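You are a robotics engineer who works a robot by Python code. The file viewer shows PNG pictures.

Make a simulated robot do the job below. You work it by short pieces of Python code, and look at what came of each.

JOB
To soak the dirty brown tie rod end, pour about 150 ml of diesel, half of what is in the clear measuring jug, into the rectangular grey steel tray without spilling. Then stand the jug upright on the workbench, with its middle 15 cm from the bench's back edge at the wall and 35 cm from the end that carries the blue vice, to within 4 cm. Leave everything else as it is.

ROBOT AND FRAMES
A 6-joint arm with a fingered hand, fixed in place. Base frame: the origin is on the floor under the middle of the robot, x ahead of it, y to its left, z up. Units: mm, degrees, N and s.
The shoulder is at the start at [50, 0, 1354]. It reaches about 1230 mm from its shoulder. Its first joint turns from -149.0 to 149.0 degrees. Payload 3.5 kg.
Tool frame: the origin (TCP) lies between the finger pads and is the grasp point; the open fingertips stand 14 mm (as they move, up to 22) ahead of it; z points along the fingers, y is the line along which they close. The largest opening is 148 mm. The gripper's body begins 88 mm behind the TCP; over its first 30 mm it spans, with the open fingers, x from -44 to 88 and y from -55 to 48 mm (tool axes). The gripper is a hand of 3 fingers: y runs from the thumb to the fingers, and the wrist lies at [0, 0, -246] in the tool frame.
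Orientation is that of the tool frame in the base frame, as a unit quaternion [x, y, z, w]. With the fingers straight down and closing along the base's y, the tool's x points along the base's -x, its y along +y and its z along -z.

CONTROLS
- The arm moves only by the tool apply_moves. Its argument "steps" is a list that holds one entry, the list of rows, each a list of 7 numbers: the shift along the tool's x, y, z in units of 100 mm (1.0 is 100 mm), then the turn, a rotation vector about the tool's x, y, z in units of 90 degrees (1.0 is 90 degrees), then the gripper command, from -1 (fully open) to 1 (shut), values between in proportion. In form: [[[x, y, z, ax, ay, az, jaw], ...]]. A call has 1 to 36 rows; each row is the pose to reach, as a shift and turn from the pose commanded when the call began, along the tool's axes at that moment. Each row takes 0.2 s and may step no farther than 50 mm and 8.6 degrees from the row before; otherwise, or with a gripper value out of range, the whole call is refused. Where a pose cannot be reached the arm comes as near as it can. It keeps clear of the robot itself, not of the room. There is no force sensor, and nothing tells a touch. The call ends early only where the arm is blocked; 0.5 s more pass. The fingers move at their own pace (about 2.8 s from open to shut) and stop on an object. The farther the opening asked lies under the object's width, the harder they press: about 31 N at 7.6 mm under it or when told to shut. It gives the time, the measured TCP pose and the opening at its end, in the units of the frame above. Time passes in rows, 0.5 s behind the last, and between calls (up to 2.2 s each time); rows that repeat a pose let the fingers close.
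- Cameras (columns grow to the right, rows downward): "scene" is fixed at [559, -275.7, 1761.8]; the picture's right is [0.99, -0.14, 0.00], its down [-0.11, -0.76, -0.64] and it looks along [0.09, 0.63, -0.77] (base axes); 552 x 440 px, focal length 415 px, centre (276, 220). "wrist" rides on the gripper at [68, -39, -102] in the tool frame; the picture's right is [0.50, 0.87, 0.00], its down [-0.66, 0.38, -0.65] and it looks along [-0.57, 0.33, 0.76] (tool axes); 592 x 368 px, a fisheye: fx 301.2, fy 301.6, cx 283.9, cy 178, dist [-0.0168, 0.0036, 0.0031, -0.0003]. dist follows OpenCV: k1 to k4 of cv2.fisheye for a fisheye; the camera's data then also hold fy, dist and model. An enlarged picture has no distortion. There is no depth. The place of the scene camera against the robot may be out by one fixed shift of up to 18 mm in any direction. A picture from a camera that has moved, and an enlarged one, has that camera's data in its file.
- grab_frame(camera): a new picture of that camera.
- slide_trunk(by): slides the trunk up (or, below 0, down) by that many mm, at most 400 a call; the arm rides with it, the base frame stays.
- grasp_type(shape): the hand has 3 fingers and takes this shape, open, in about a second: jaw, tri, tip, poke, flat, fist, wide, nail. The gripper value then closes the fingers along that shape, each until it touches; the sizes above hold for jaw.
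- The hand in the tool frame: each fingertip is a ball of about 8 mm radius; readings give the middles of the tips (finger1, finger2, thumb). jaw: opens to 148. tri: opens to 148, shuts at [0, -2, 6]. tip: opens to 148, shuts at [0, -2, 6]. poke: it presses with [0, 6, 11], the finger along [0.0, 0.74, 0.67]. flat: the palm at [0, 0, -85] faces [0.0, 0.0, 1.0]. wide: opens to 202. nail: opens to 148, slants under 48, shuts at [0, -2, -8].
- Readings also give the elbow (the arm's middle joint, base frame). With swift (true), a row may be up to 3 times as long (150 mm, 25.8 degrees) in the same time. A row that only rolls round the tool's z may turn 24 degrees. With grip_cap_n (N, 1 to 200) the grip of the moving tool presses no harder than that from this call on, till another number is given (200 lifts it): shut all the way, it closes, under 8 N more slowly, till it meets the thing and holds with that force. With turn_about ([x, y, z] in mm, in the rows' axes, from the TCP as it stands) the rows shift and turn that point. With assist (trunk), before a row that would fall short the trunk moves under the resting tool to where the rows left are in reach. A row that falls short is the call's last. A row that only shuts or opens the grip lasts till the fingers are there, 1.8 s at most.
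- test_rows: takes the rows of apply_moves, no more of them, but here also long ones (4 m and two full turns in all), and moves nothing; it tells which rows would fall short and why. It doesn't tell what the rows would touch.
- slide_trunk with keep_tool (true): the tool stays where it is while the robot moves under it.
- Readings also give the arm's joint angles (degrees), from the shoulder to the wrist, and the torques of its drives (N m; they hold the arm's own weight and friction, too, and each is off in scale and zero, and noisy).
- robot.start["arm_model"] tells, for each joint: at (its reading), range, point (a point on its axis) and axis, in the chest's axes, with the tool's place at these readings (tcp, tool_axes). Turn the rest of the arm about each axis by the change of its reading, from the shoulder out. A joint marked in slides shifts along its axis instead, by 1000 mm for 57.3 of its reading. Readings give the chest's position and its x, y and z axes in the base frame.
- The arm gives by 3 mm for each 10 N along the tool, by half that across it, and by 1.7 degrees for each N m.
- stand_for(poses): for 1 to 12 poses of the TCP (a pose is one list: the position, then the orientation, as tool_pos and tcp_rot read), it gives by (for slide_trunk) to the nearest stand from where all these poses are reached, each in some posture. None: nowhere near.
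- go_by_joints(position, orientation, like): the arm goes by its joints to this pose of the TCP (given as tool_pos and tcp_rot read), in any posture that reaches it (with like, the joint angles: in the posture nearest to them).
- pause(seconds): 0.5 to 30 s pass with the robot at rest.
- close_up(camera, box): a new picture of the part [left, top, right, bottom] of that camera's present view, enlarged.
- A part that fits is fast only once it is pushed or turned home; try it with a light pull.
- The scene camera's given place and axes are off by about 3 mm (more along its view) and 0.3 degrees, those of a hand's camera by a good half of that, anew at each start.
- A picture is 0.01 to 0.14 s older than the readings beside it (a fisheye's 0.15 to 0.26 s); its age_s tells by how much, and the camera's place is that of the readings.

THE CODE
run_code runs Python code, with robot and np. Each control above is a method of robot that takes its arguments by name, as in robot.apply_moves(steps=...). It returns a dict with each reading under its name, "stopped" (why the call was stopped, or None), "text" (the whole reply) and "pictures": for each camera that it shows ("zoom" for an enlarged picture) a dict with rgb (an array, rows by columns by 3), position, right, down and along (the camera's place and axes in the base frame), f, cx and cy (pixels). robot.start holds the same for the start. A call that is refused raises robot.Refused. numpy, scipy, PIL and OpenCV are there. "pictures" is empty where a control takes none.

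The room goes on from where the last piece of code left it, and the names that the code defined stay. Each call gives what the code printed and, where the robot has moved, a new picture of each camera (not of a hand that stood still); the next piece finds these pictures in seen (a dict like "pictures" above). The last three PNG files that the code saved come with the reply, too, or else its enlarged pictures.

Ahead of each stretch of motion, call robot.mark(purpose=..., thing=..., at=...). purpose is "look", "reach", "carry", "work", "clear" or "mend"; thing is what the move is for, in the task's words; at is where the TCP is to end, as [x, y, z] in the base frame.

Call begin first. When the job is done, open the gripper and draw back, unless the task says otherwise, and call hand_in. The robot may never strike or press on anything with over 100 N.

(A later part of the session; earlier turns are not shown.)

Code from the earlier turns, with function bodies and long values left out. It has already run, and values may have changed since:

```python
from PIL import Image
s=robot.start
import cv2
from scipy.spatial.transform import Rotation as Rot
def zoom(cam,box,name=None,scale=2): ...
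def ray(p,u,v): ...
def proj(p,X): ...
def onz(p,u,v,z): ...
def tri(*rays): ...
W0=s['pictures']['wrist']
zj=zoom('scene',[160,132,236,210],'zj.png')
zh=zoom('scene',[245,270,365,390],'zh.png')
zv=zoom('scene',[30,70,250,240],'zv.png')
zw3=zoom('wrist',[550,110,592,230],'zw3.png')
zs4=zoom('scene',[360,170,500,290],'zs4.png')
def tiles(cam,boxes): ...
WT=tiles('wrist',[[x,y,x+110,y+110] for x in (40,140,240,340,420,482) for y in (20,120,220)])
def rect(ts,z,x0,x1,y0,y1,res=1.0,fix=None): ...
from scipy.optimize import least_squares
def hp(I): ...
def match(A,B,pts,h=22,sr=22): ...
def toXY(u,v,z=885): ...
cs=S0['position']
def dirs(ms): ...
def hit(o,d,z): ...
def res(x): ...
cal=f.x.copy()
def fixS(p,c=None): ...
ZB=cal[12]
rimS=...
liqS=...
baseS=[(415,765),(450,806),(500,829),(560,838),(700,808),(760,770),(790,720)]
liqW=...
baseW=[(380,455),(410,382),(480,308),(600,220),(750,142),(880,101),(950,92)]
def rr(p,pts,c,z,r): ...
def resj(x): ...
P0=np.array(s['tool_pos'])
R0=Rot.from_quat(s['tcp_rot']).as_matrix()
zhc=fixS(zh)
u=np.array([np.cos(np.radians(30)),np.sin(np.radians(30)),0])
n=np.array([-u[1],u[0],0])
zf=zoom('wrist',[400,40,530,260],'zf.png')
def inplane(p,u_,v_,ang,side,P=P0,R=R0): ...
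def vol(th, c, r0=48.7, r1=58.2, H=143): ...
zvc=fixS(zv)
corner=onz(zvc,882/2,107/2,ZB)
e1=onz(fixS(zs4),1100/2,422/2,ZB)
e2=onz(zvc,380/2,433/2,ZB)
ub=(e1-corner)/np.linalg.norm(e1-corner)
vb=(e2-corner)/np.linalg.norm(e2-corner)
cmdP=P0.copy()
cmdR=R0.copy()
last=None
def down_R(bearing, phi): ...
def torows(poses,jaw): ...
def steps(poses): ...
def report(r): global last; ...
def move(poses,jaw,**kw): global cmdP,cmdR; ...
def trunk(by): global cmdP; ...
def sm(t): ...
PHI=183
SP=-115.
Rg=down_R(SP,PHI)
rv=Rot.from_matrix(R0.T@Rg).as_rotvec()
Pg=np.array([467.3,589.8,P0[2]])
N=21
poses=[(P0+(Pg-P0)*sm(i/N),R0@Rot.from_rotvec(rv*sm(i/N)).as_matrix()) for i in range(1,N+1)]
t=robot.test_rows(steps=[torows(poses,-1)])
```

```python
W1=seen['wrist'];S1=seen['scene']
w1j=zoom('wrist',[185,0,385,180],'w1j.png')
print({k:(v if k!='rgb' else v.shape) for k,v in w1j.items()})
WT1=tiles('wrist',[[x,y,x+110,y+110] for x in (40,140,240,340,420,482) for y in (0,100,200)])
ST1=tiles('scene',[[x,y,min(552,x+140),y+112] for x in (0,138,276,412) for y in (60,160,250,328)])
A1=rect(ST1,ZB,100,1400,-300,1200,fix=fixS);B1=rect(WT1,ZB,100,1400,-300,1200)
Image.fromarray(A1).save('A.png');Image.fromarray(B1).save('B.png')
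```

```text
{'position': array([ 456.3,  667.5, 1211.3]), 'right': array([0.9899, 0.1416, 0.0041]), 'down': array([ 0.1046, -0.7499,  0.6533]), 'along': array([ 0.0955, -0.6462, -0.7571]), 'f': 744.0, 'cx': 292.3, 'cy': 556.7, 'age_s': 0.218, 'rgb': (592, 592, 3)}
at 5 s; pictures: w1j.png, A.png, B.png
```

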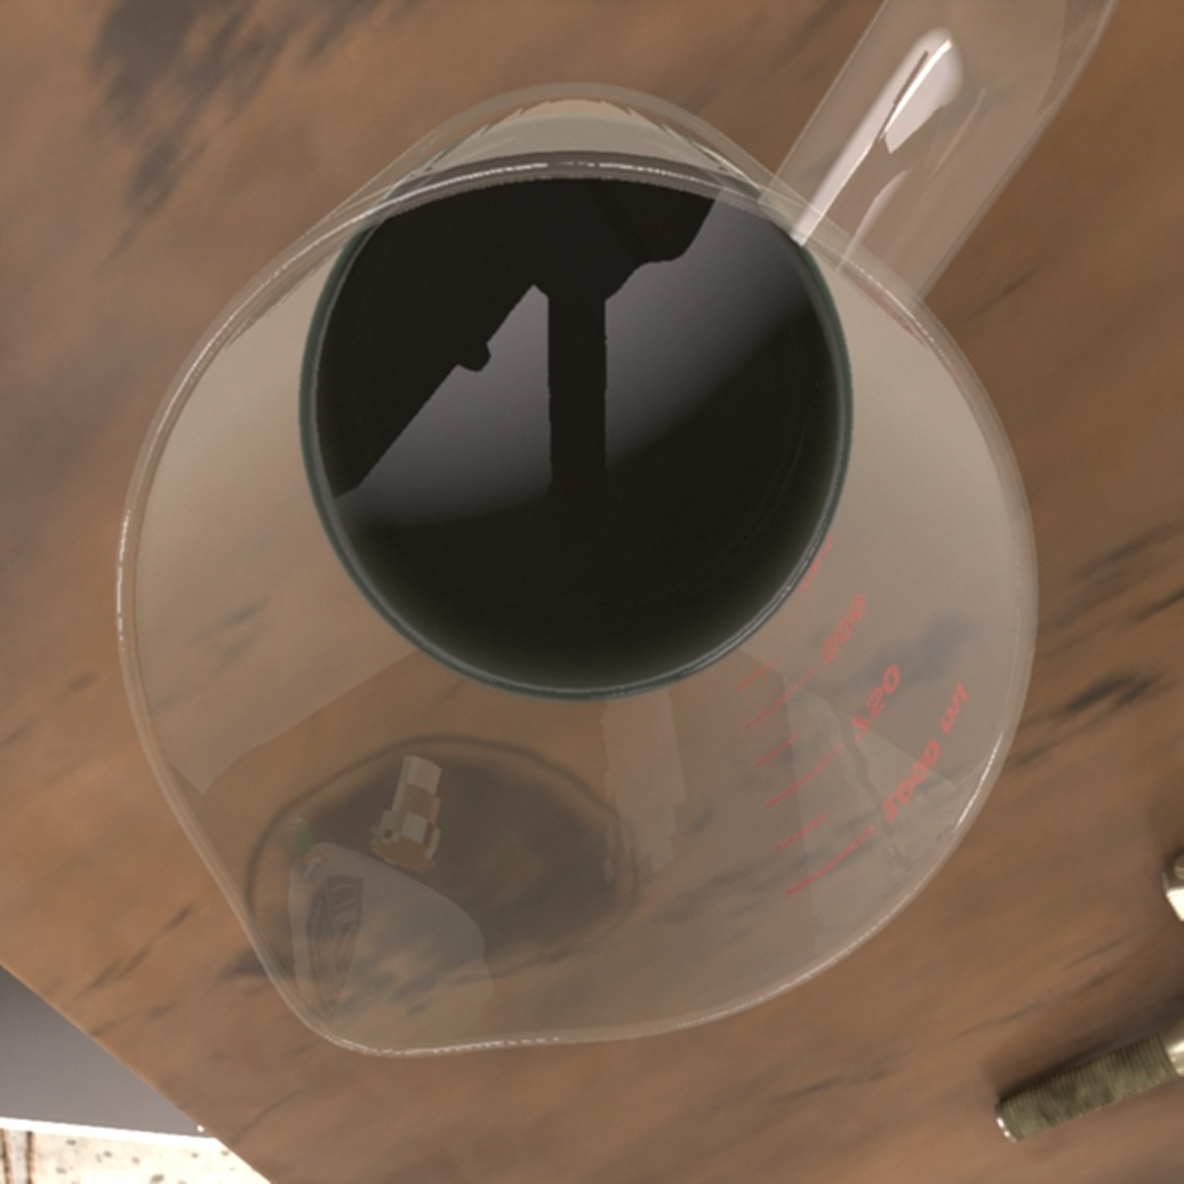

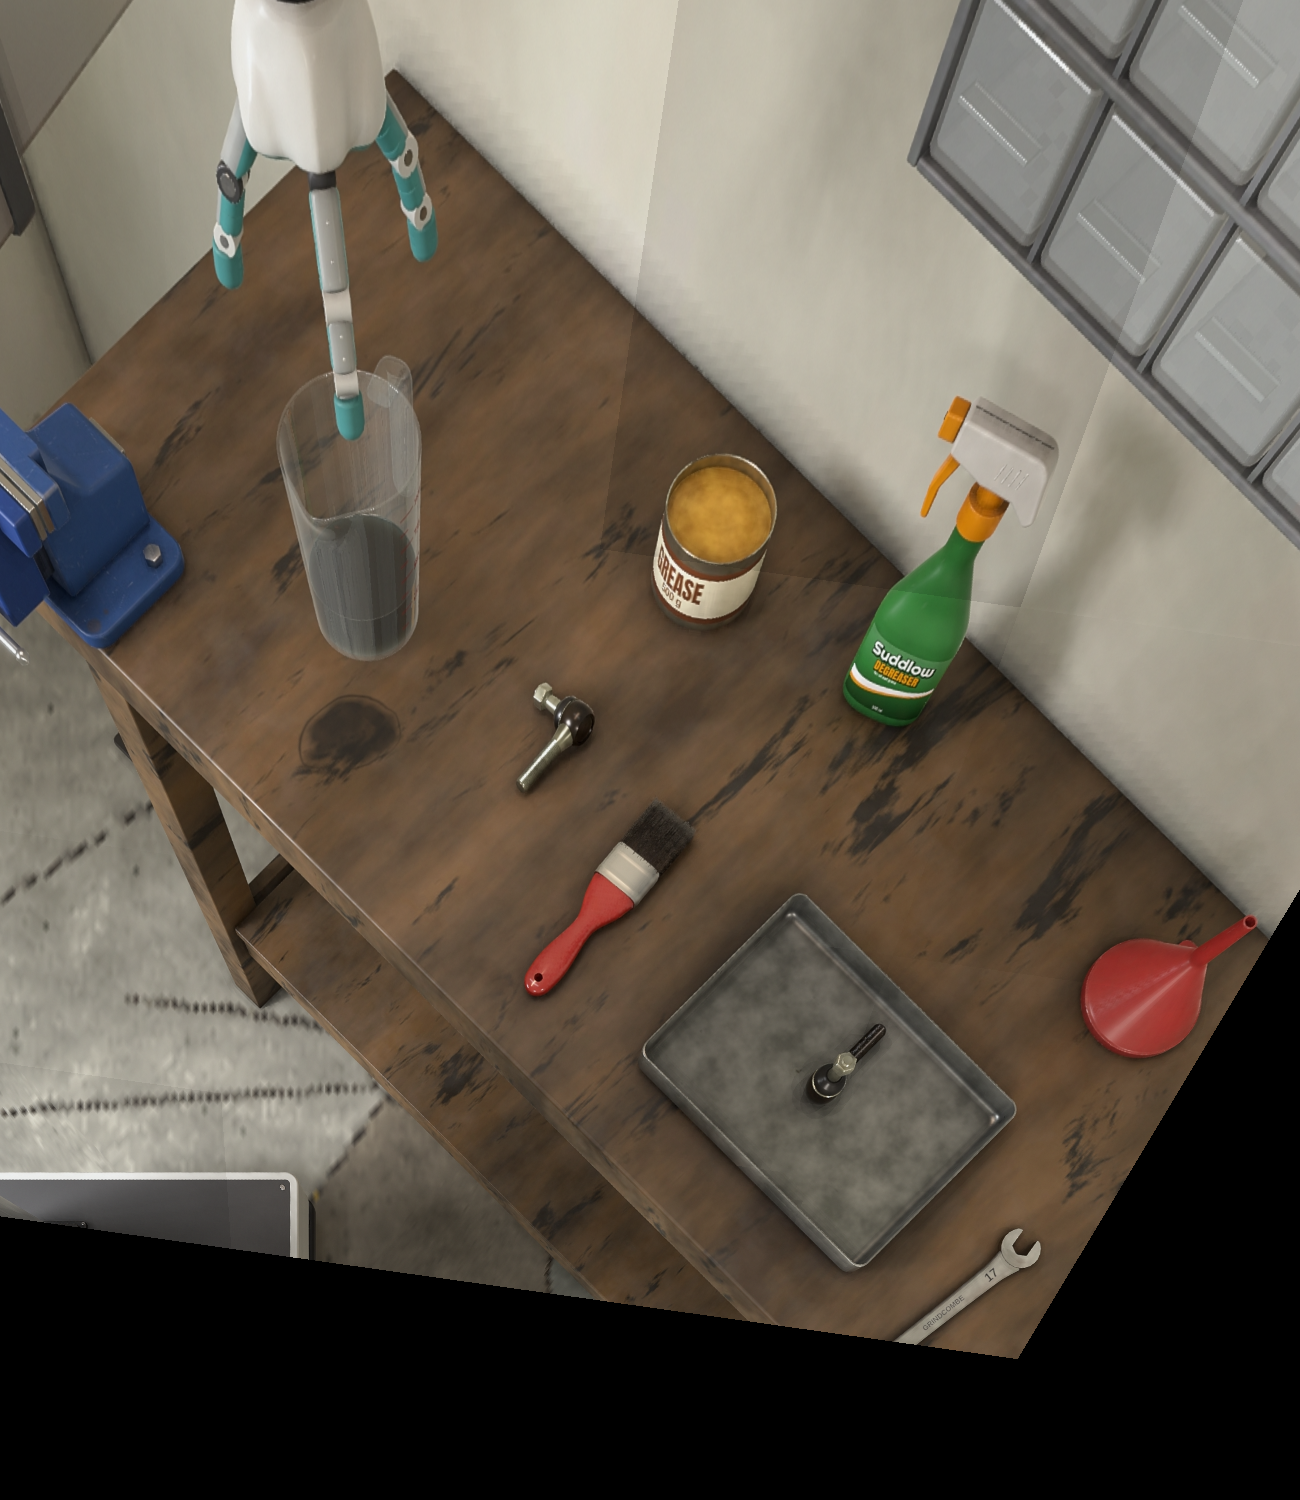

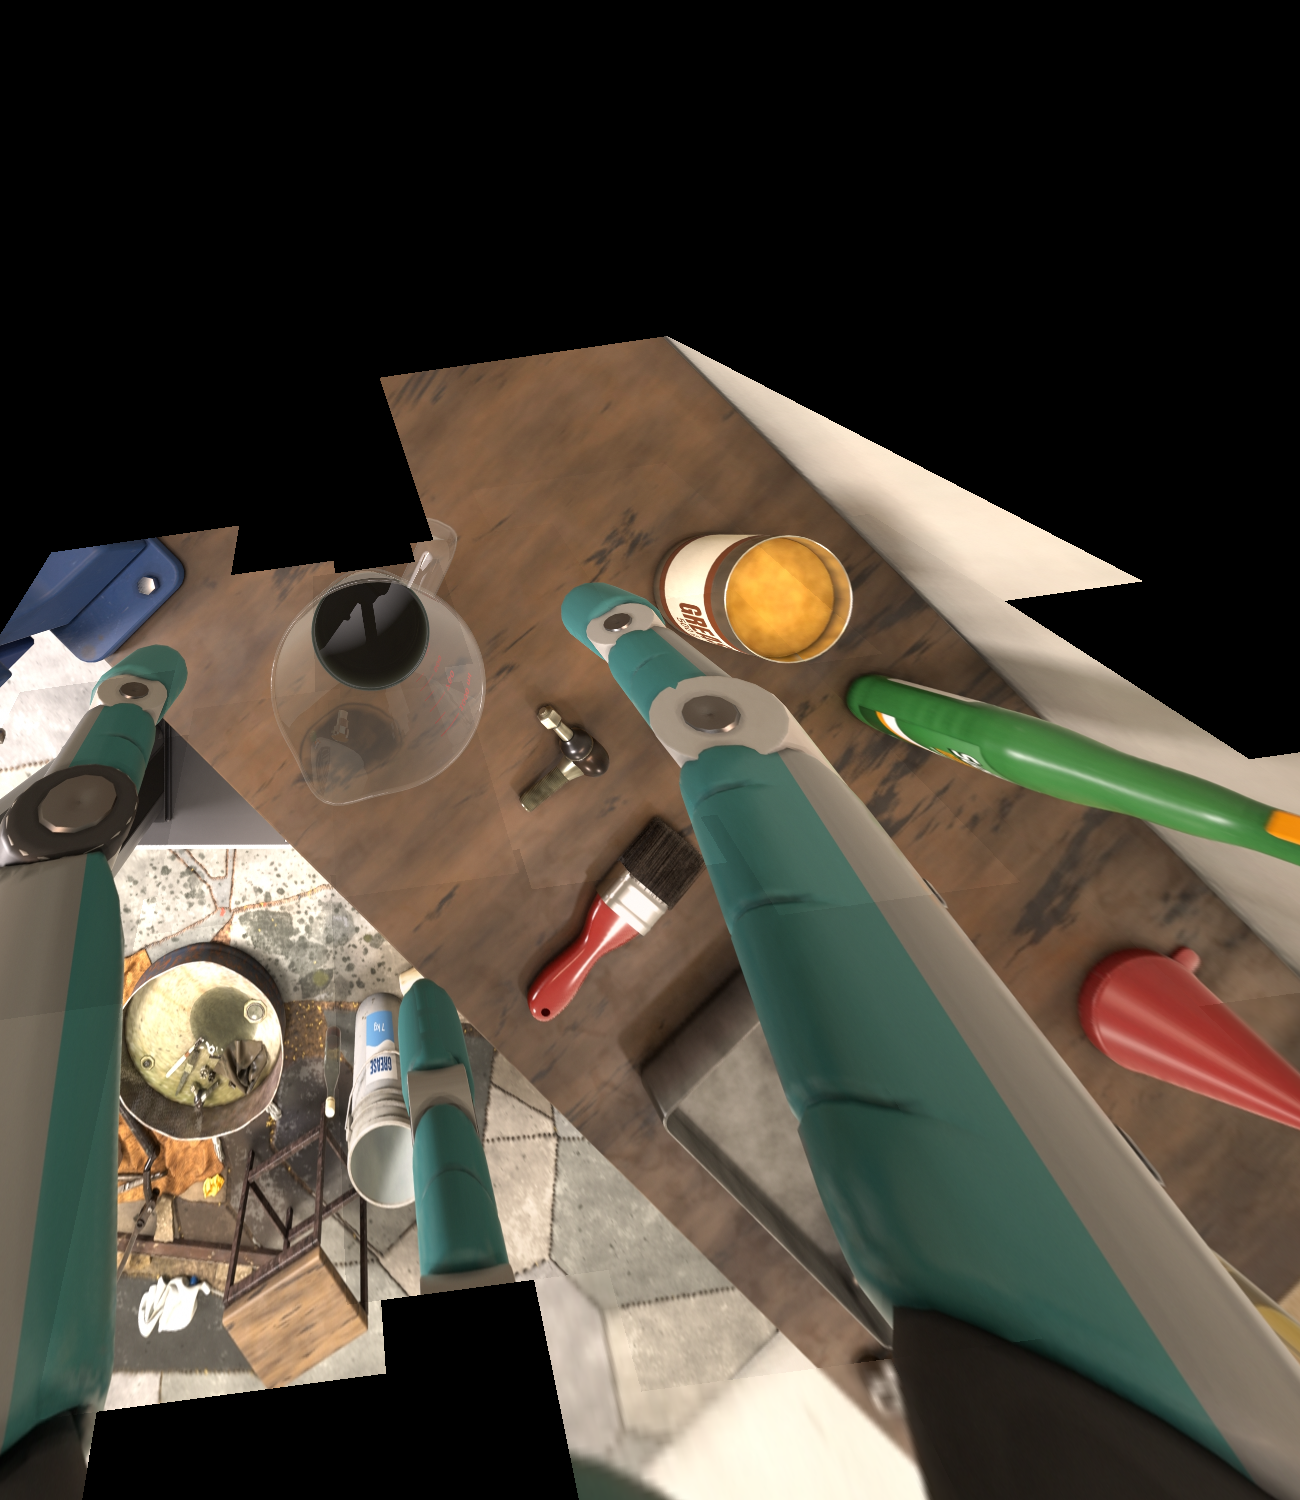

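```python
B0=rect(WT,ZB,100,1400,-300,1200)
grid=[(u,v) for u in range(60,1260,35) for v in range(100,1400,35)]
def onbench(u,v):
    q=np.array([100+u,1200-v])-corner[:2];a=q@ub[:2];b=q@vb[:2]
    if not(30<a<1500 and 30<b<590):return False
    t=np.array([100+u,1200-v])-[915,105]
    if abs(t@ub[:2])<200 and abs(t@vb[:2])<160:return False
    return True
grid=[g for g in grid if onbench(*g)]
M0=match(A1,B0,grid,h=20,sr=14);M1=match(A1,B1,grid,h=20,sr=14)
M0=M0[M0[:,4]>0.88];M1=M1[M1[:,4]>0.88];print(len(M0),len(M1))
Rs0=Rot.from_rotvec(np.radians(cal[3:6])).as_matrix();cs1=cs+cal[:3]
def camR(p):return np.c_[p['right'],p['down'],p['along']]
def mk(Ms,W):
    a=(np.c_[100+Ms[:,0],1200-Ms[:,1],np.full(len(Ms),ZB)]-cs1)@Rs0
    b=np.c_[100+Ms[:,0]+Ms[:,2],1200-Ms[:,1]-Ms[:,3],np.full(len(Ms),ZB)]-W['position']
    return a,b,W
sets=[mk(M0,W0),mk(M1,W1)]
def hits(o,d,z):return (o+d*((z-o[2])/d[:,2])[:,None])[:,:2]
def res2(x):
    Rs=Rot.from_rotvec(np.radians(x[3:6])).as_matrix();r=[]
    for i,(a,b,W) in enumerate(sets):
        C=camR(W);e=x[13+6*i:19+6*i]
        Rw=Rot.from_rotvec(np.radians(C@x[9:12]+e[3:])).as_matrix();ow=W['position']+C@x[6:9]+e[:3]
        r+=list(((hits(cs+x[:3],a@Rs.T,x[12])-hits(ow,b@Rw.T,x[12]))/1.0).ravel())+list(e[:3]/0.4)+list(e[3:]/0.08)
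    return np.r_[r,x[:3]/10,x[3:6]/0.2,x[6:9]/1.2,x[9:12]/0.12]
f2=least_squares(res2,np.r_[cal[:6],np.zeros(6),ZB,np.zeros(12)],loss='soft_l1');np.set_printoptions(suppress=True)
print(f2.x.round(2));print(np.round(np.sqrt(np.diag(np.linalg.inv(f2.jac.T@f2.jac))),2));print(np.median(abs(f2.fun)))
cal2=f2.x.copy()
def fixW(p):
    C=camR(p);R=Rot.from_rotvec(np.radians(C@cal2[9:12])).as_matrix();q=dict(p);q['position']=p['position']+C@cal2[6:9]
    for k in('right','down','along'): q[k]=R@np.array(p[k])
    return q
fs=lambda p:fixS(p,cal2);ZB2=cal2[12]
rimW=[(115,600),(125,505),(160,405),(215,320),(300,237),(400,181),(490,158),(580,150),(680,161),(930,311),(990,398),(1025,490),(1038,600),(1025,700),(985,805),(920,892),(840,958),(750,1005),(125,690)]
liqW1=[(298,410),(310,320),(345,243),(310,500),(360,597),(440,665),(520,694),(590,700),(680,683),(770,625),(830,530),(853,410),(842,322)]
baseW1=[(580,81),(510,91),(650,91)]
def resj(x):
    c=x[:2];a=fs(zj);b=fixW(zw3);d=fixW(w1j)
    return np.r_[rr(a,rimS,c,x[2],x[3]),rr(a,liqS,c,x[4],x[5]),rr(a,baseS,c,ZB2+2,x[6]),rr(b,liqW,c,x[4],x[5]),rr(b,baseW,c,ZB2+2,x[6]),2*np.array(rr(d,rimW,c,x[2],x[3])),2*np.array(rr(d,liqW1,c,x[4],x[5])),rr(d,baseW1,c,ZB2+2,x[6])]
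fj=least_squares(resj,[470,580,1030,57,920,48,48]);print(fj.x.round(1),fj.fun.round(1))
c=fj.x[:2];d=fixW(w1j)
for u,v in [(150,765),(200,858),(250,950),(300,1022),(335,1045),(370,1055),(420,1056),(500,1048),(600,1040),(680,1026)]:
    P=onz(d,u/2,v/2,fj.x[2])[:2]-c;print((u,v),np.hypot(*P).round(1),np.degrees(np.arctan2(P[1],P[0])).round(1))
for u,v in [(775,172),(882,0),(925,298),(1115,10)]:
    P=onz(d,u/2,v/2,fj.x[2]-15)[:2]-c;print((u,v),P.round(1),np.hypot(*P).round(1),np.degrees(np.arctan2(P[1],P[0])).round(1))
```

```text
122 55
[  5.03   9.21  -8.36   0.23  -0.12  -0.05   0.3    0.15   0.01  -0.08
   0.11   0.04 881.88  -0.02   0.01   0.13   0.02   0.05   0.01   0.01
  -0.02  -0.11  -0.09  -0.01   0.  ]
[1.7  2.09 2.37 0.06 0.07 0.11 0.98 1.13 1.14 0.08 0.08 0.08 1.68 0.4
 0.4  0.39 0.06 0.08 0.06 0.4  0.4  0.39 0.09 0.06 0.06]
0.36181600425572924
[ 469.   582.7 1025.7   59.6  924.4   50.7   51. ] [-0.3 -0.7  0.   0.6 -0.3  0.5  0.2 -0.5 -0.7 -0.2  0.6  0.3 -1.4 -1.
 -0.2  0.3  2.   1.1 -0.  -0.2 -1.3 -0.2 -0.2  0.6 -0.  -1.4 -1.  -0.9
 -0.6 -0.7  0.2 -0.2 -0.8 -1.1  0.4 -0.3  0.1  0.3  0.3  0.3  0.3 -0.4
 -0.2 -0.  -0.2 -1.6 -0.5 -0.2 -0.3  0.3  0.9  0.8  0.8  1.   0.2 -0.4
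  0.2  0.1 -0.  -0.1  0.4  0.6  0.1  0.1  0.2 -0.1  0.1  0.1  0.1  0.1
  0.5  0.1 -0.6 -0.7  0.4 -0.2 -0.1 -0.2  0.7  1.1  0.3 -0.8 -0.7  0.9
  1.8  0.2 -0.5 -0.2 -0.5 -0.6 -0.1]
(150, 765) 59.8 -160.5
(200, 858) 60.3 -145.9
(250, 950) 65.1 -131.2
(300, 1022) 70.9 -119.8
(335, 1045) 71.8 -114.4
(370, 1055) 70.9 -109.8
(420, 1056) 67.8 -103.8
(500, 1048) 62.5 -93.4
(600, 1040) 59.8 -78.6
(680, 1026) 59.2 -66.2
(775, 172) [14.9 58.1] 60.0 75.7
(882, 0) [22.8 75.3] 78.7 73.2
(925, 298) [35.8 47.9] 59.8 53.2
(1115, 10) [48.1 78.1] 91.7 58.4
at 5 s; pictures: none, as the robot has not moved
```

```python
JC=fj.x[:2].copy();ZR=fj.x[2]
robot.mark(purpose='reach',thing='clear measuring jug',at=[469,582.7,1015.5])
Pn=np.array([JC[0]+0.3,JC[1]+0.2,cmdP[2]]);Pa=cmdP.copy()
move([(Pa+(Pn-Pa)*0.5,Rg),(Pn,Rg)],-1)
trunk(-92)
w2j=zoom('wrist',[60,0,530,368],'w2j.png')
s2j=zoom('scene',[150,105,250,215],'s2j.png')
```

```text
t 5.4 stopped None pos [ 469.5  582.7 1108.2] err [ 0.2 -0.2  0.3] [ 0.1  -0.35  0.08] open 148.0 
 tips [[71.1, 41.2, 5.4], [-71.6, 41.3, 6.1], [0.0, -81.9, 6.4]] 
 q [-54.3, 0.0, 8.2, 7.7, -0.1, -89.8, 76.1] tq [-0.05, -0.05, 0.2, 0.25, 0.06, 0.03, -0.03] chest [-0.5, 0.1, 1353.3]
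t 7.0 stopped None pos [ 469.7  584.  1015.1] err [ 0.4  1.1 -0.8] [ 0.13 -0.19  0.24] open 148.0 
 tips [[71.1, 41.2, 5.4], [-71.6, 41.3, 6.1], [0.0, -81.9, 6.4]] 
 q [-54.3, 0.0, 8.2, 7.7, -0.1, -89.8, 76.1] tq [-0.32, -0.03, 0.07, -0.17, 0.04, 0.03, 0.01] chest [0.3, 0.4, 1260.4]
at 7 s; pictures: scene, wrist, w2j.png, s2j.png
```

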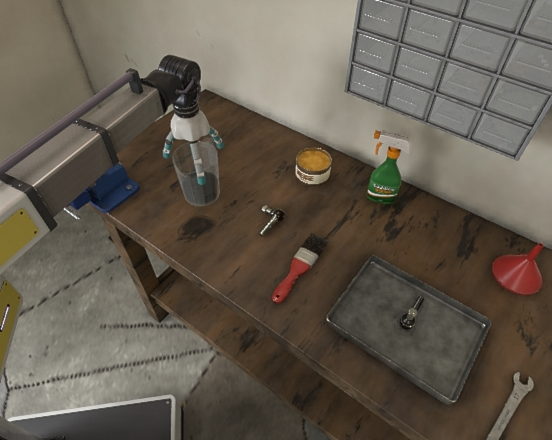

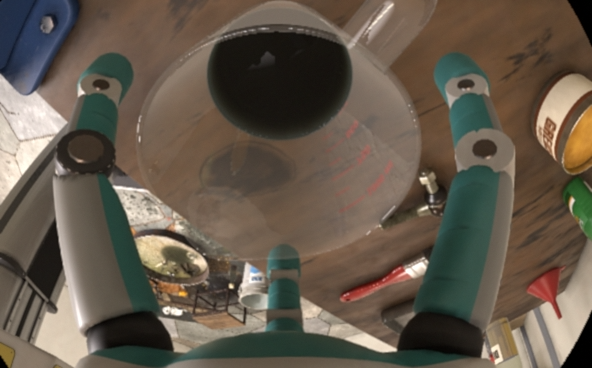

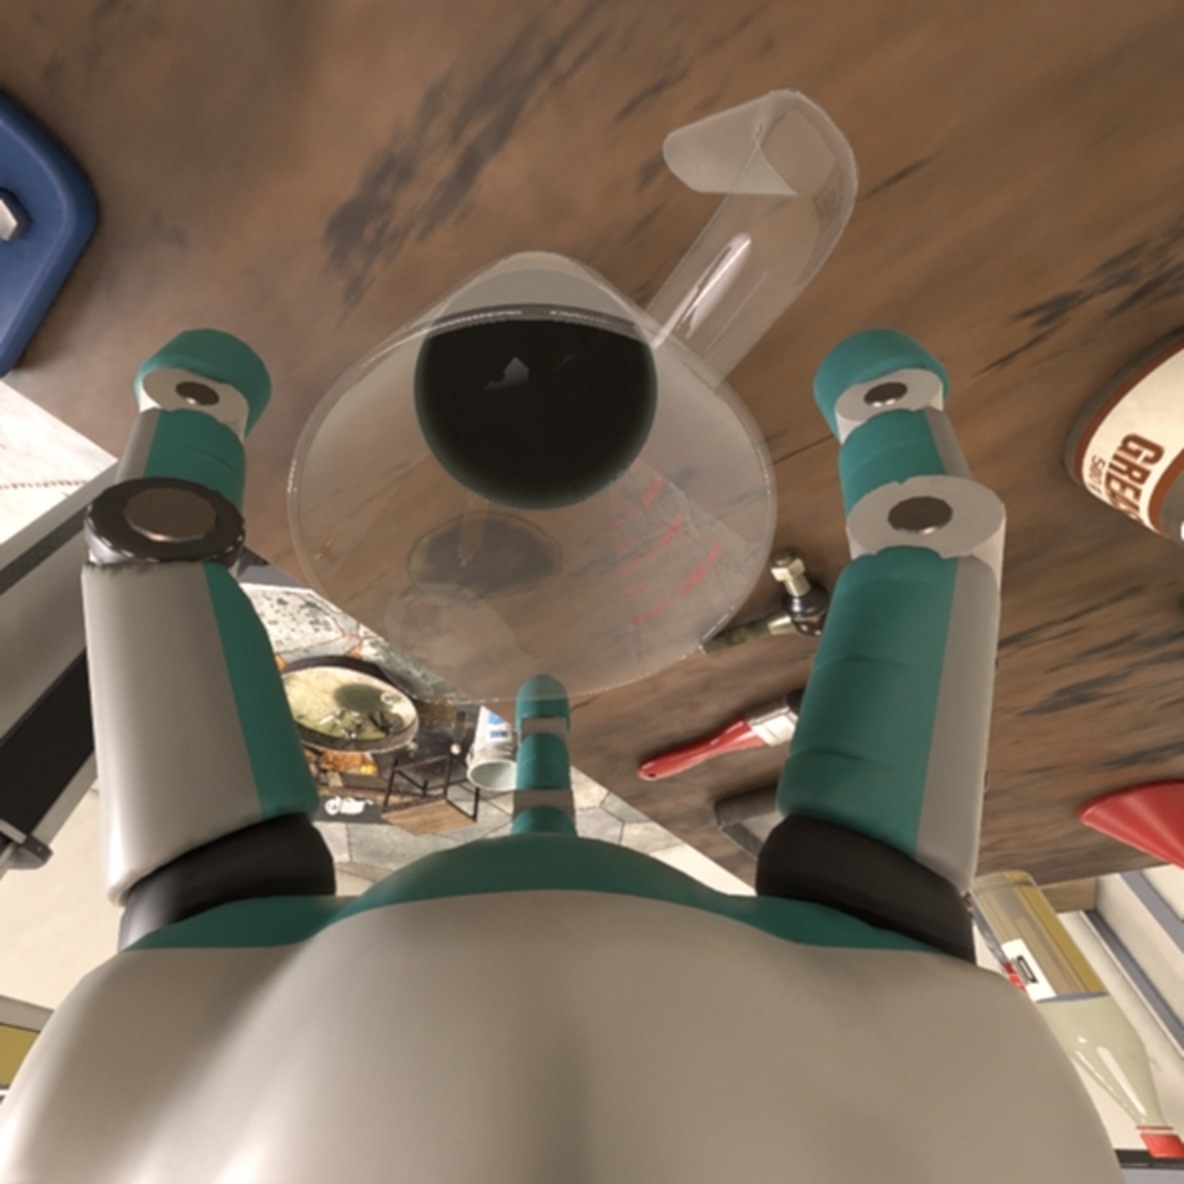

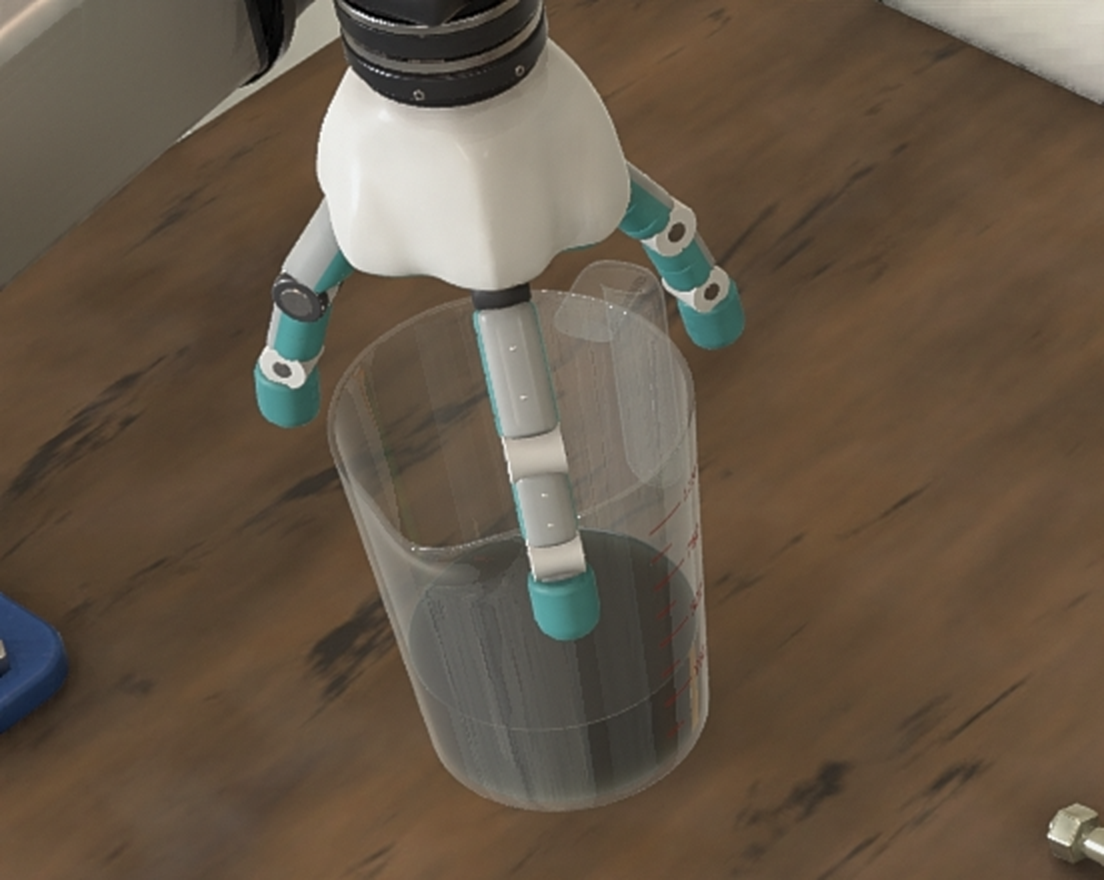

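```python
def circ(c,z,r,a0=0,a1=360,n=90):
    a=np.radians(np.linspace(a0,a1,n));return np.c_[c[0]+r*np.cos(a),c[1]+r*np.sin(a),np.full(n,z)]
def overlay(p,curves,name,scale=2,col=None):
    im=cv2.resize(p['rgb'],None,fx=scale,fy=scale,interpolation=cv2.INTER_CUBIC).copy()
    cols=col or [(255,0,0),(0,255,0),(0,160,255),(255,255,0),(255,0,255)]
    for i,C in enumerate(curves):
        for u,v in proj(p,C)*scale:
            if np.isfinite(u) and abs(u)<1e4 and abs(v)<1e4: cv2.circle(im,(int(round(u-.5)),int(round(v-.5))),1,cols[i%len(cols)],-1)
    Image.fromarray(im).save(name)
w2=zoom('wrist',[135,0,425,270],'w2.png');print({k:(v if k!='rgb' else v.shape) for k,v in w2.items()})
overlay(fixW(w2),[circ(JC,ZR,59.6),circ(JC,924.4,50.7),circ(JC,884,51)],'w2.png')
pre=dict(last);Wpre=seen['wrist']
```

```text
{'position': array([ 457.4,  659.4, 1118.4]), 'right': array([0.9897, 0.1428, 0.0048]), 'down': array([ 0.1052, -0.7512,  0.6516]), 'along': array([ 0.0966, -0.6445, -0.7585]), 'f': 485.0, 'cx': 305.6, 'cy': 394.1, 'age_s': 0.207, 'rgb': (592, 592, 3)}
at 7 s; pictures: w2.png
```

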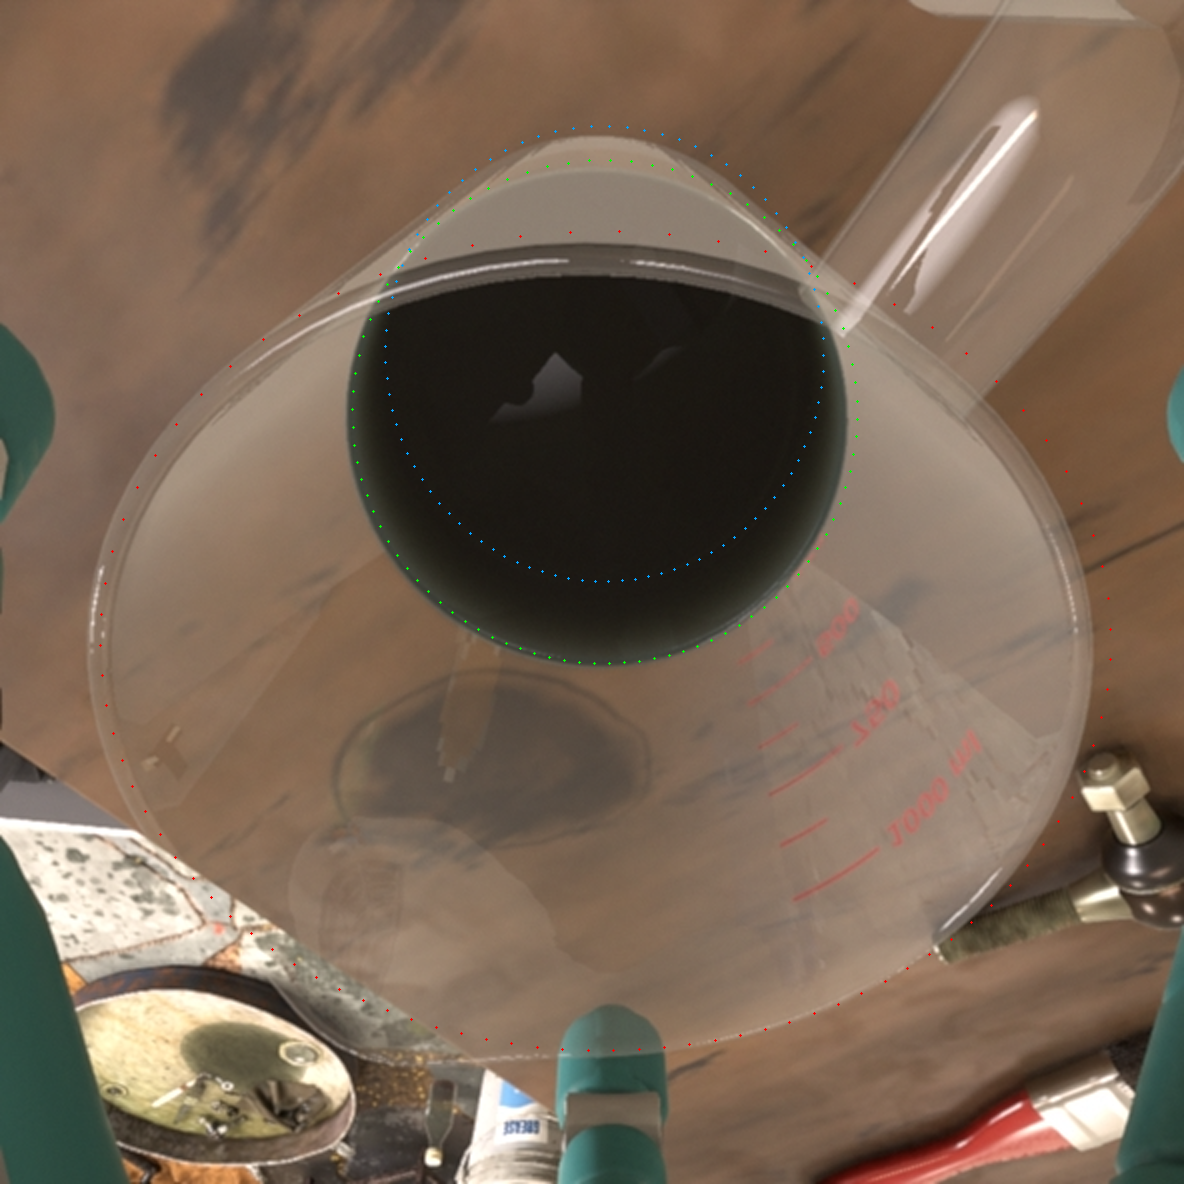

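```python
r=move([(cmdP,cmdR)],1)
w3=zoom('wrist',[135,0,425,270],'w3.png')
s3j=zoom('scene',[150,105,250,215],'s3j.png')
for t in r['fingertips']: print(np.hypot(t[0],t[1]).round(1),np.degrees(np.arctan2(t[1],t[0])).round(1),t[2])
```

```text
t 9.1 stopped None pos [ 469.9  584.2 1015. ] err [ 0.6  1.3 -0.9] [ 0.13 -0.19  0.24] open 116.0 
 tips [[53.8, 30.4, 6.0], [-56.2, 31.4, 7.0], [-0.5, -67.3, 6.2]] 
 q [-54.3, 0.0, 8.2, 7.7, -0.1, -89.8, 76.1] tq [-0.42, -0.06, -0.35, -0.38, -0.02, -0.1, 0.02] chest [0.3, 0.5, 1260.3]
61.8 29.5 6.0
64.4 150.8 7.0
67.3 -90.4 6.2
at 9 s; pictures: scene, wrist, w3.png, s3j.png
```

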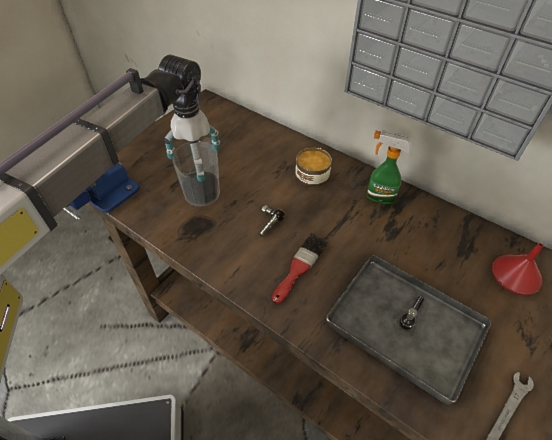

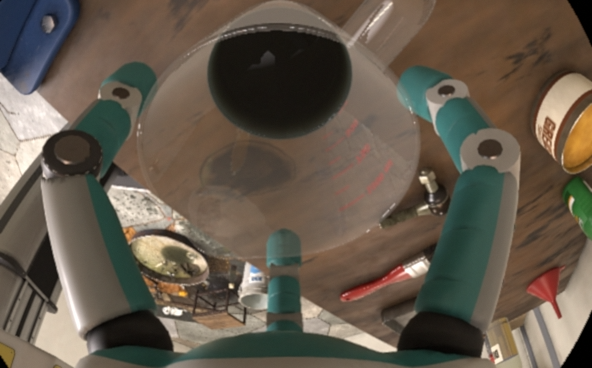

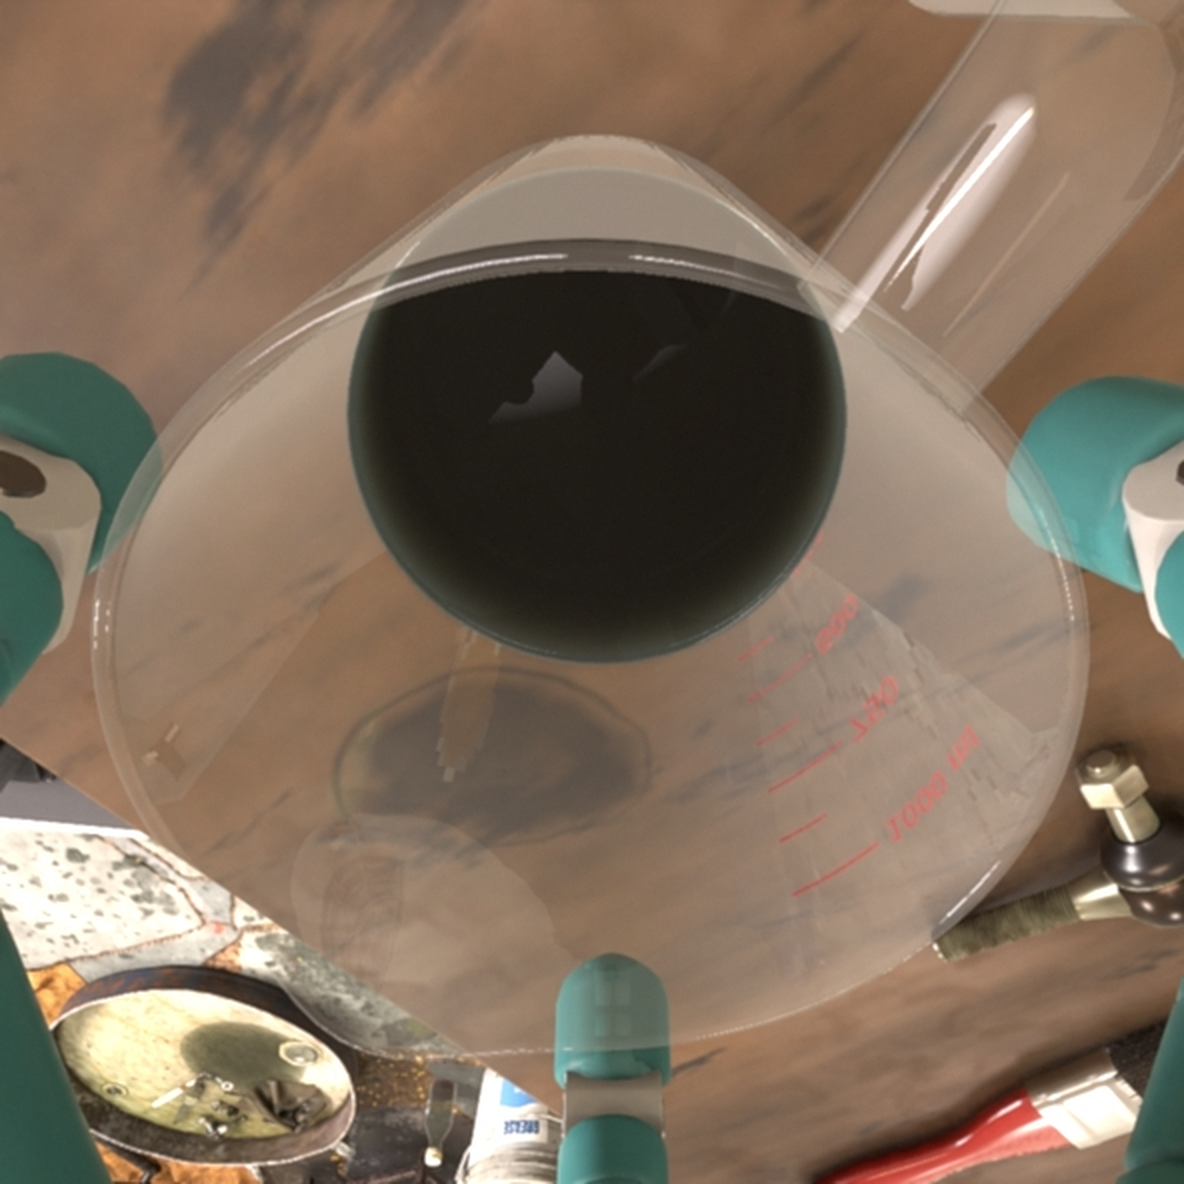

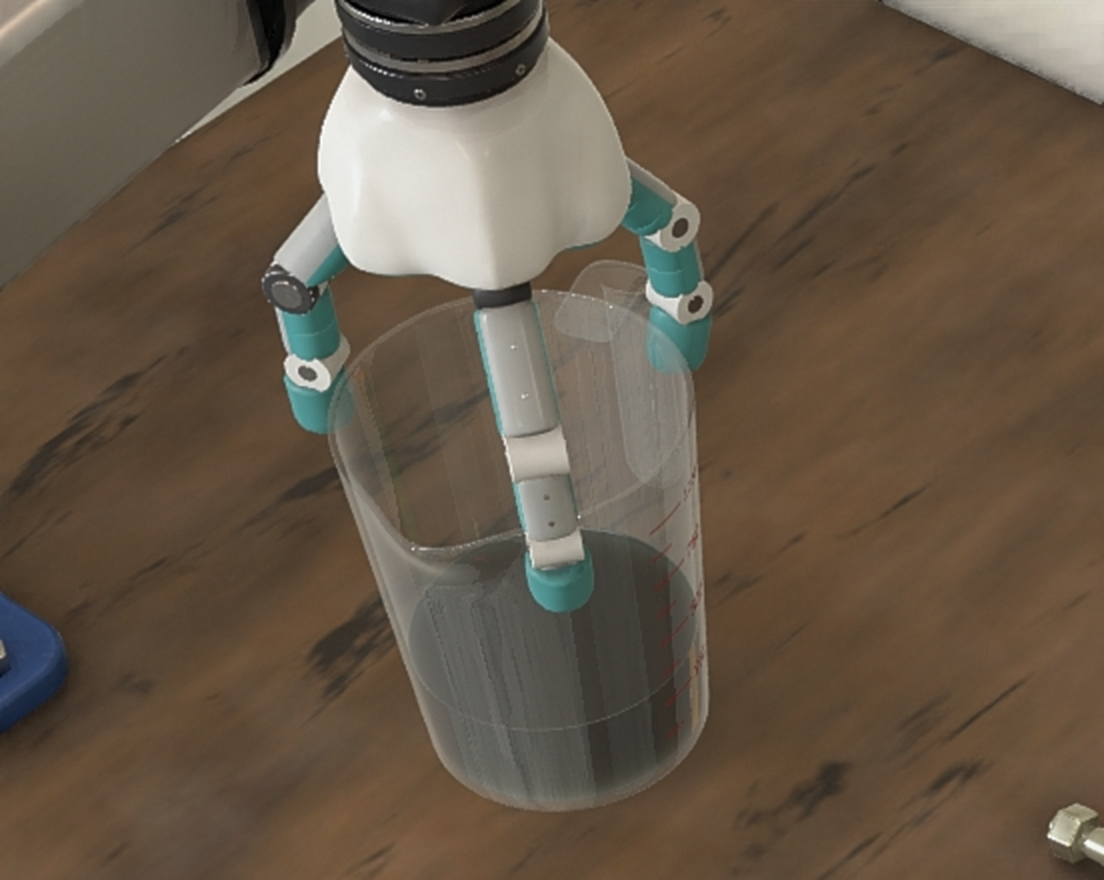

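```python
grasp=dict(last)
robot.mark(purpose='carry',thing='clear measuring jug',at=[469.5,583,1081])
trunk(65)
w4=zoom('wrist',[135,0,425,270],'w4.png')
s4j=zoom('scene',[150,90,250,210],'s4j.png')
```

```text
t 10.5 stopped None pos [ 470.7  584.1 1081.5] err [1.4 1.2 0.6] [ 0.03 -0.25  0.24] open 110.8 
 tips [[52.9, 32.0, 6.0], [-53.3, 33.0, 7.7], [-0.2, -63.7, 5.6]] 
 q [-54.3, 0.0, 8.2, 7.7, -0.1, -89.8, 76.1] tq [-0.18, -0.05, -0.15, -0.02, 0.01, -0.01, 0.01] chest [-0.6, -0.1, 1325.6]
at 10 s; pictures: scene, wrist, w4.png, s4j.png
```

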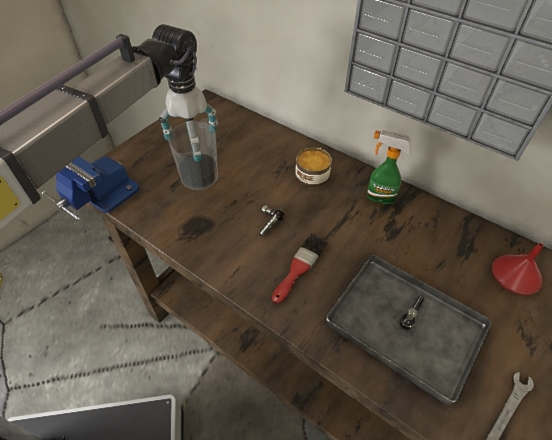

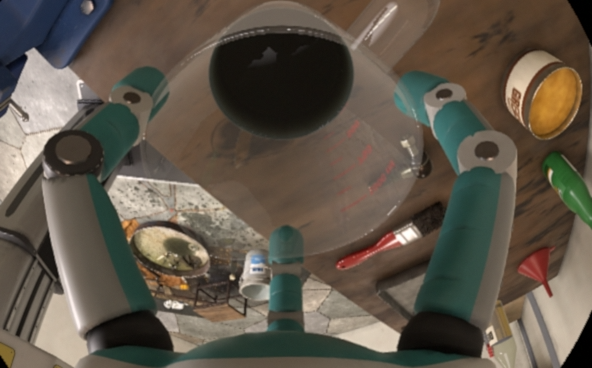

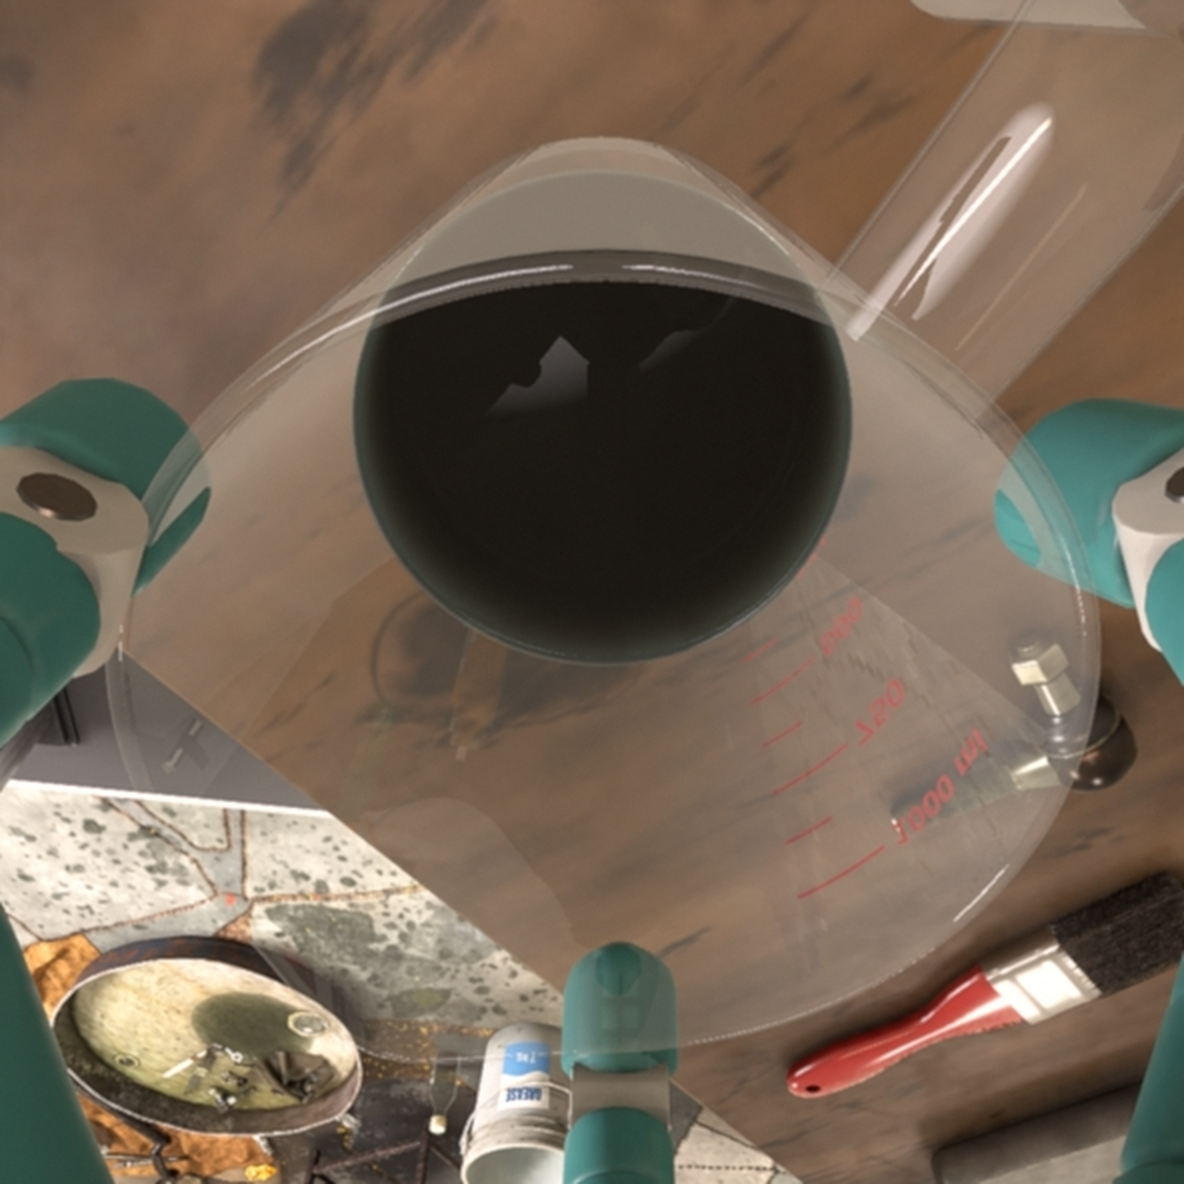

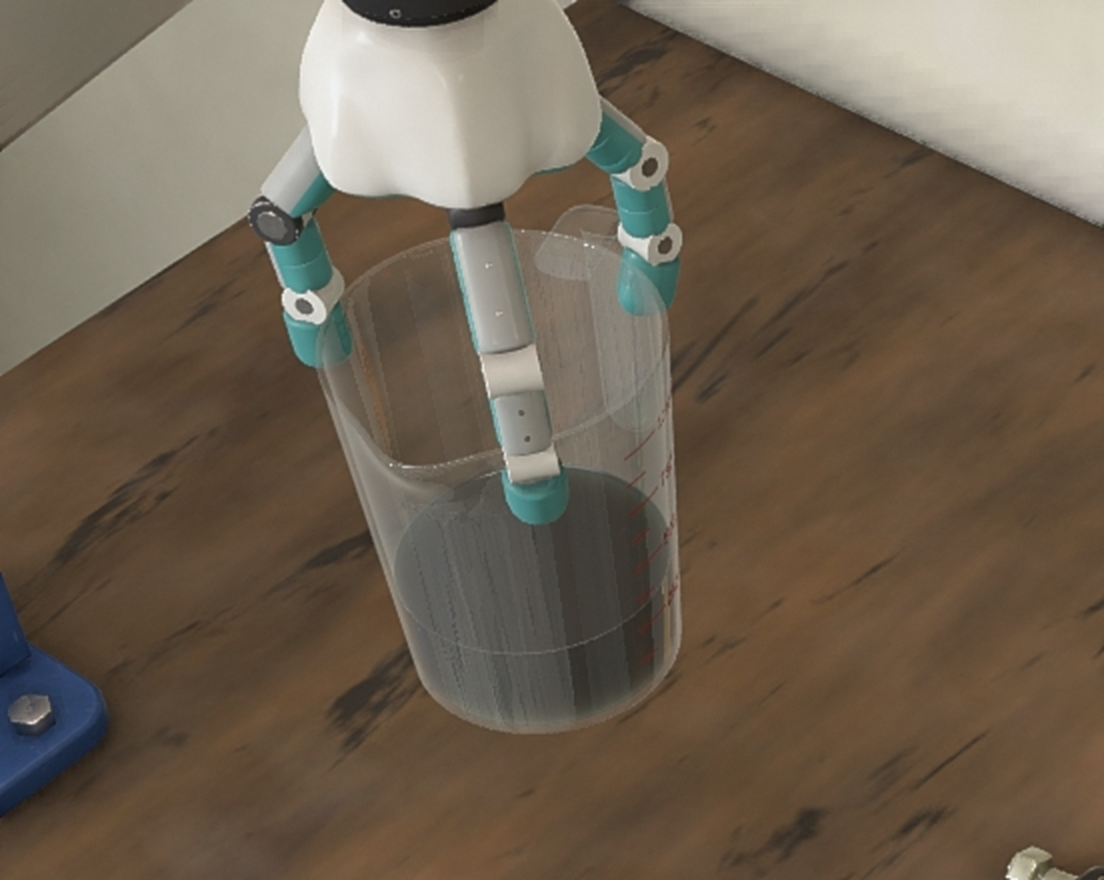

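```python
from scipy import ndimage as ndi
HJ=143.7;RO=59.6;KS=0.066
ro=lambda h:RO-KS*(HJ-h)
def ri(h): return 57.3-0.0682*(HJ-h)
def T2(P,R):T=np.eye(4);T[:3,:3]=R;T[:3,3]=P;return T
def ap(T,X):return np.atleast_2d(X)@T[:3,:3].T+T[:3,3]
def toolT(r):return T2(np.array(r['tool_pos']),Rot.from_quat(r['tcp_rot']).as_matrix())
def pert(T,x):  # about the rim centre
    D=T2(x[:3],Rot.from_rotvec(np.radians(x[3:6])).as_matrix());C=T2([0,0,HJ-20],np.eye(3));return T@C@D@np.linalg.inv(C)
def ring(h,r,ang):a=np.radians(ang);return np.c_[r*np.cos(a),r*np.sin(a),np.full(len(a),h)]
def samp(I,uv):return ndi.map_coordinates(I,[uv[...,1]-.5,uv[...,0]-.5],order=1,mode='nearest')
def edges(p,X,Xout,sr,sign=0):
    g=ndi.gaussian_filter(p['rgb'].astype(float).mean(2),0.7)
    a=proj(p,X);t=np.gradient(a,axis=0);n=np.c_[t[:,1],-t[:,0]];n/=np.linalg.norm(n,axis=1)[:,None]
    n*=np.sign(((proj(p,Xout)-a)*n).sum(1))[:,None]
    ss=np.arange(-sr,sr+.01,.25);pr=samp(g,a[:,None]+ss[None,:,None]*n[:,None]);gr=np.gradient(pr,axis=1)*4
    gr=abs(gr) if sign==0 else gr*sign
    k=gr.argmax(1);return a+ss[k][:,None]*n,n,gr.max(1)
def redmask(p):
    I=p['rgb'].astype(float);return (I[...,0]-I[...,1])-1.2*np.abs(I[...,1]-I[...,2])
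def Rz(a):return Rot.from_euler('z',a,degrees=True).as_matrix()
p=fixW(w2);TJ=T2([JC[0],JC[1],ZB2],Rz(-115.5))
angs=np.arange(40,321,2.)
okr=(abs(angs-180)>14)
for it,sr in enumerate((10,5,2.5,2)):
    e1_,n1,g1=edges(p,ap(TJ,ring(HJ-1,RO,angs)),ap(TJ,ring(HJ-1,RO+2,angs)),sr,-1)
    al=np.arange(0,360,3.);e2_,n2,g2=edges(p,ap(TJ,ring(42.5,50.6,al)),ap(TJ,ring(42.5,53,al)),sr,0)
    ok2=(proj(p,ap(TJ,ring(42.5,50.6,al)))[:,1]>175)
    def rf(x):
        T=pert(TJ,np.r_[x,0,0,0]);return np.r_[((proj(p,ap(T,ring(HJ-1,RO,angs)))-e1_)*n1).sum(1)[okr],((proj(p,ap(T,ring(42.5,50.6,al)))-e2_)*n2).sum(1)[ok2]]
    ff=least_squares(rf,np.zeros(3),loss='cauchy',f_scale=0.7);TJ=pert(TJ,np.r_[ff.x,0,0,0]);print(ff.x.round(2),np.median(abs(ff.fun)).round(2))
TJ2=TJ.copy();print(TJ2[:3,3])
overlay(p,[ap(TJ,ring(HJ-1,RO,np.arange(0,360,3.))),ap(TJ,ring(42.5,50.6,al)),ap(TJ,ring(2,50.2,al)),ap(TJ,np.array([[71.8,0,HJ]]))],'o2.png')
# unwrap the wall
AA,HH=np.meshgrid(np.arange(20,130,.15),np.arange(HJ,10,-.15));X=np.stack([ro(HH)*np.cos(np.radians(AA)),ro(HH)*np.sin(np.radians(AA)),HH],-1).reshape(-1,3)
def unwrap(p,T):
    uv=proj(p,ap(T,X)).reshape(AA.shape+(2,)).astype(np.float32);return cv2.remap(p['rgb'],uv[...,0]-.5,uv[...,1]-.5,cv2.INTER_CUBIC)
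U=np.hstack([unwrap(p,TJ),unwrap(fixW(zw3),T2([JC[0],JC[1],ZB2],Rz(-115.5)))]);Image.fromarray(U).save('U.png')
```

```text
[ 1.73 -0.93  1.18] 1.11
[-0.06 -0.04  0.07] 1.0
[0.   0.01 0.01] 0.78
[-0.  0. -0.] 0.75
[467.37498645 581.61574036 883.14621491]
at 10 s; pictures: o2.png, U.png
```

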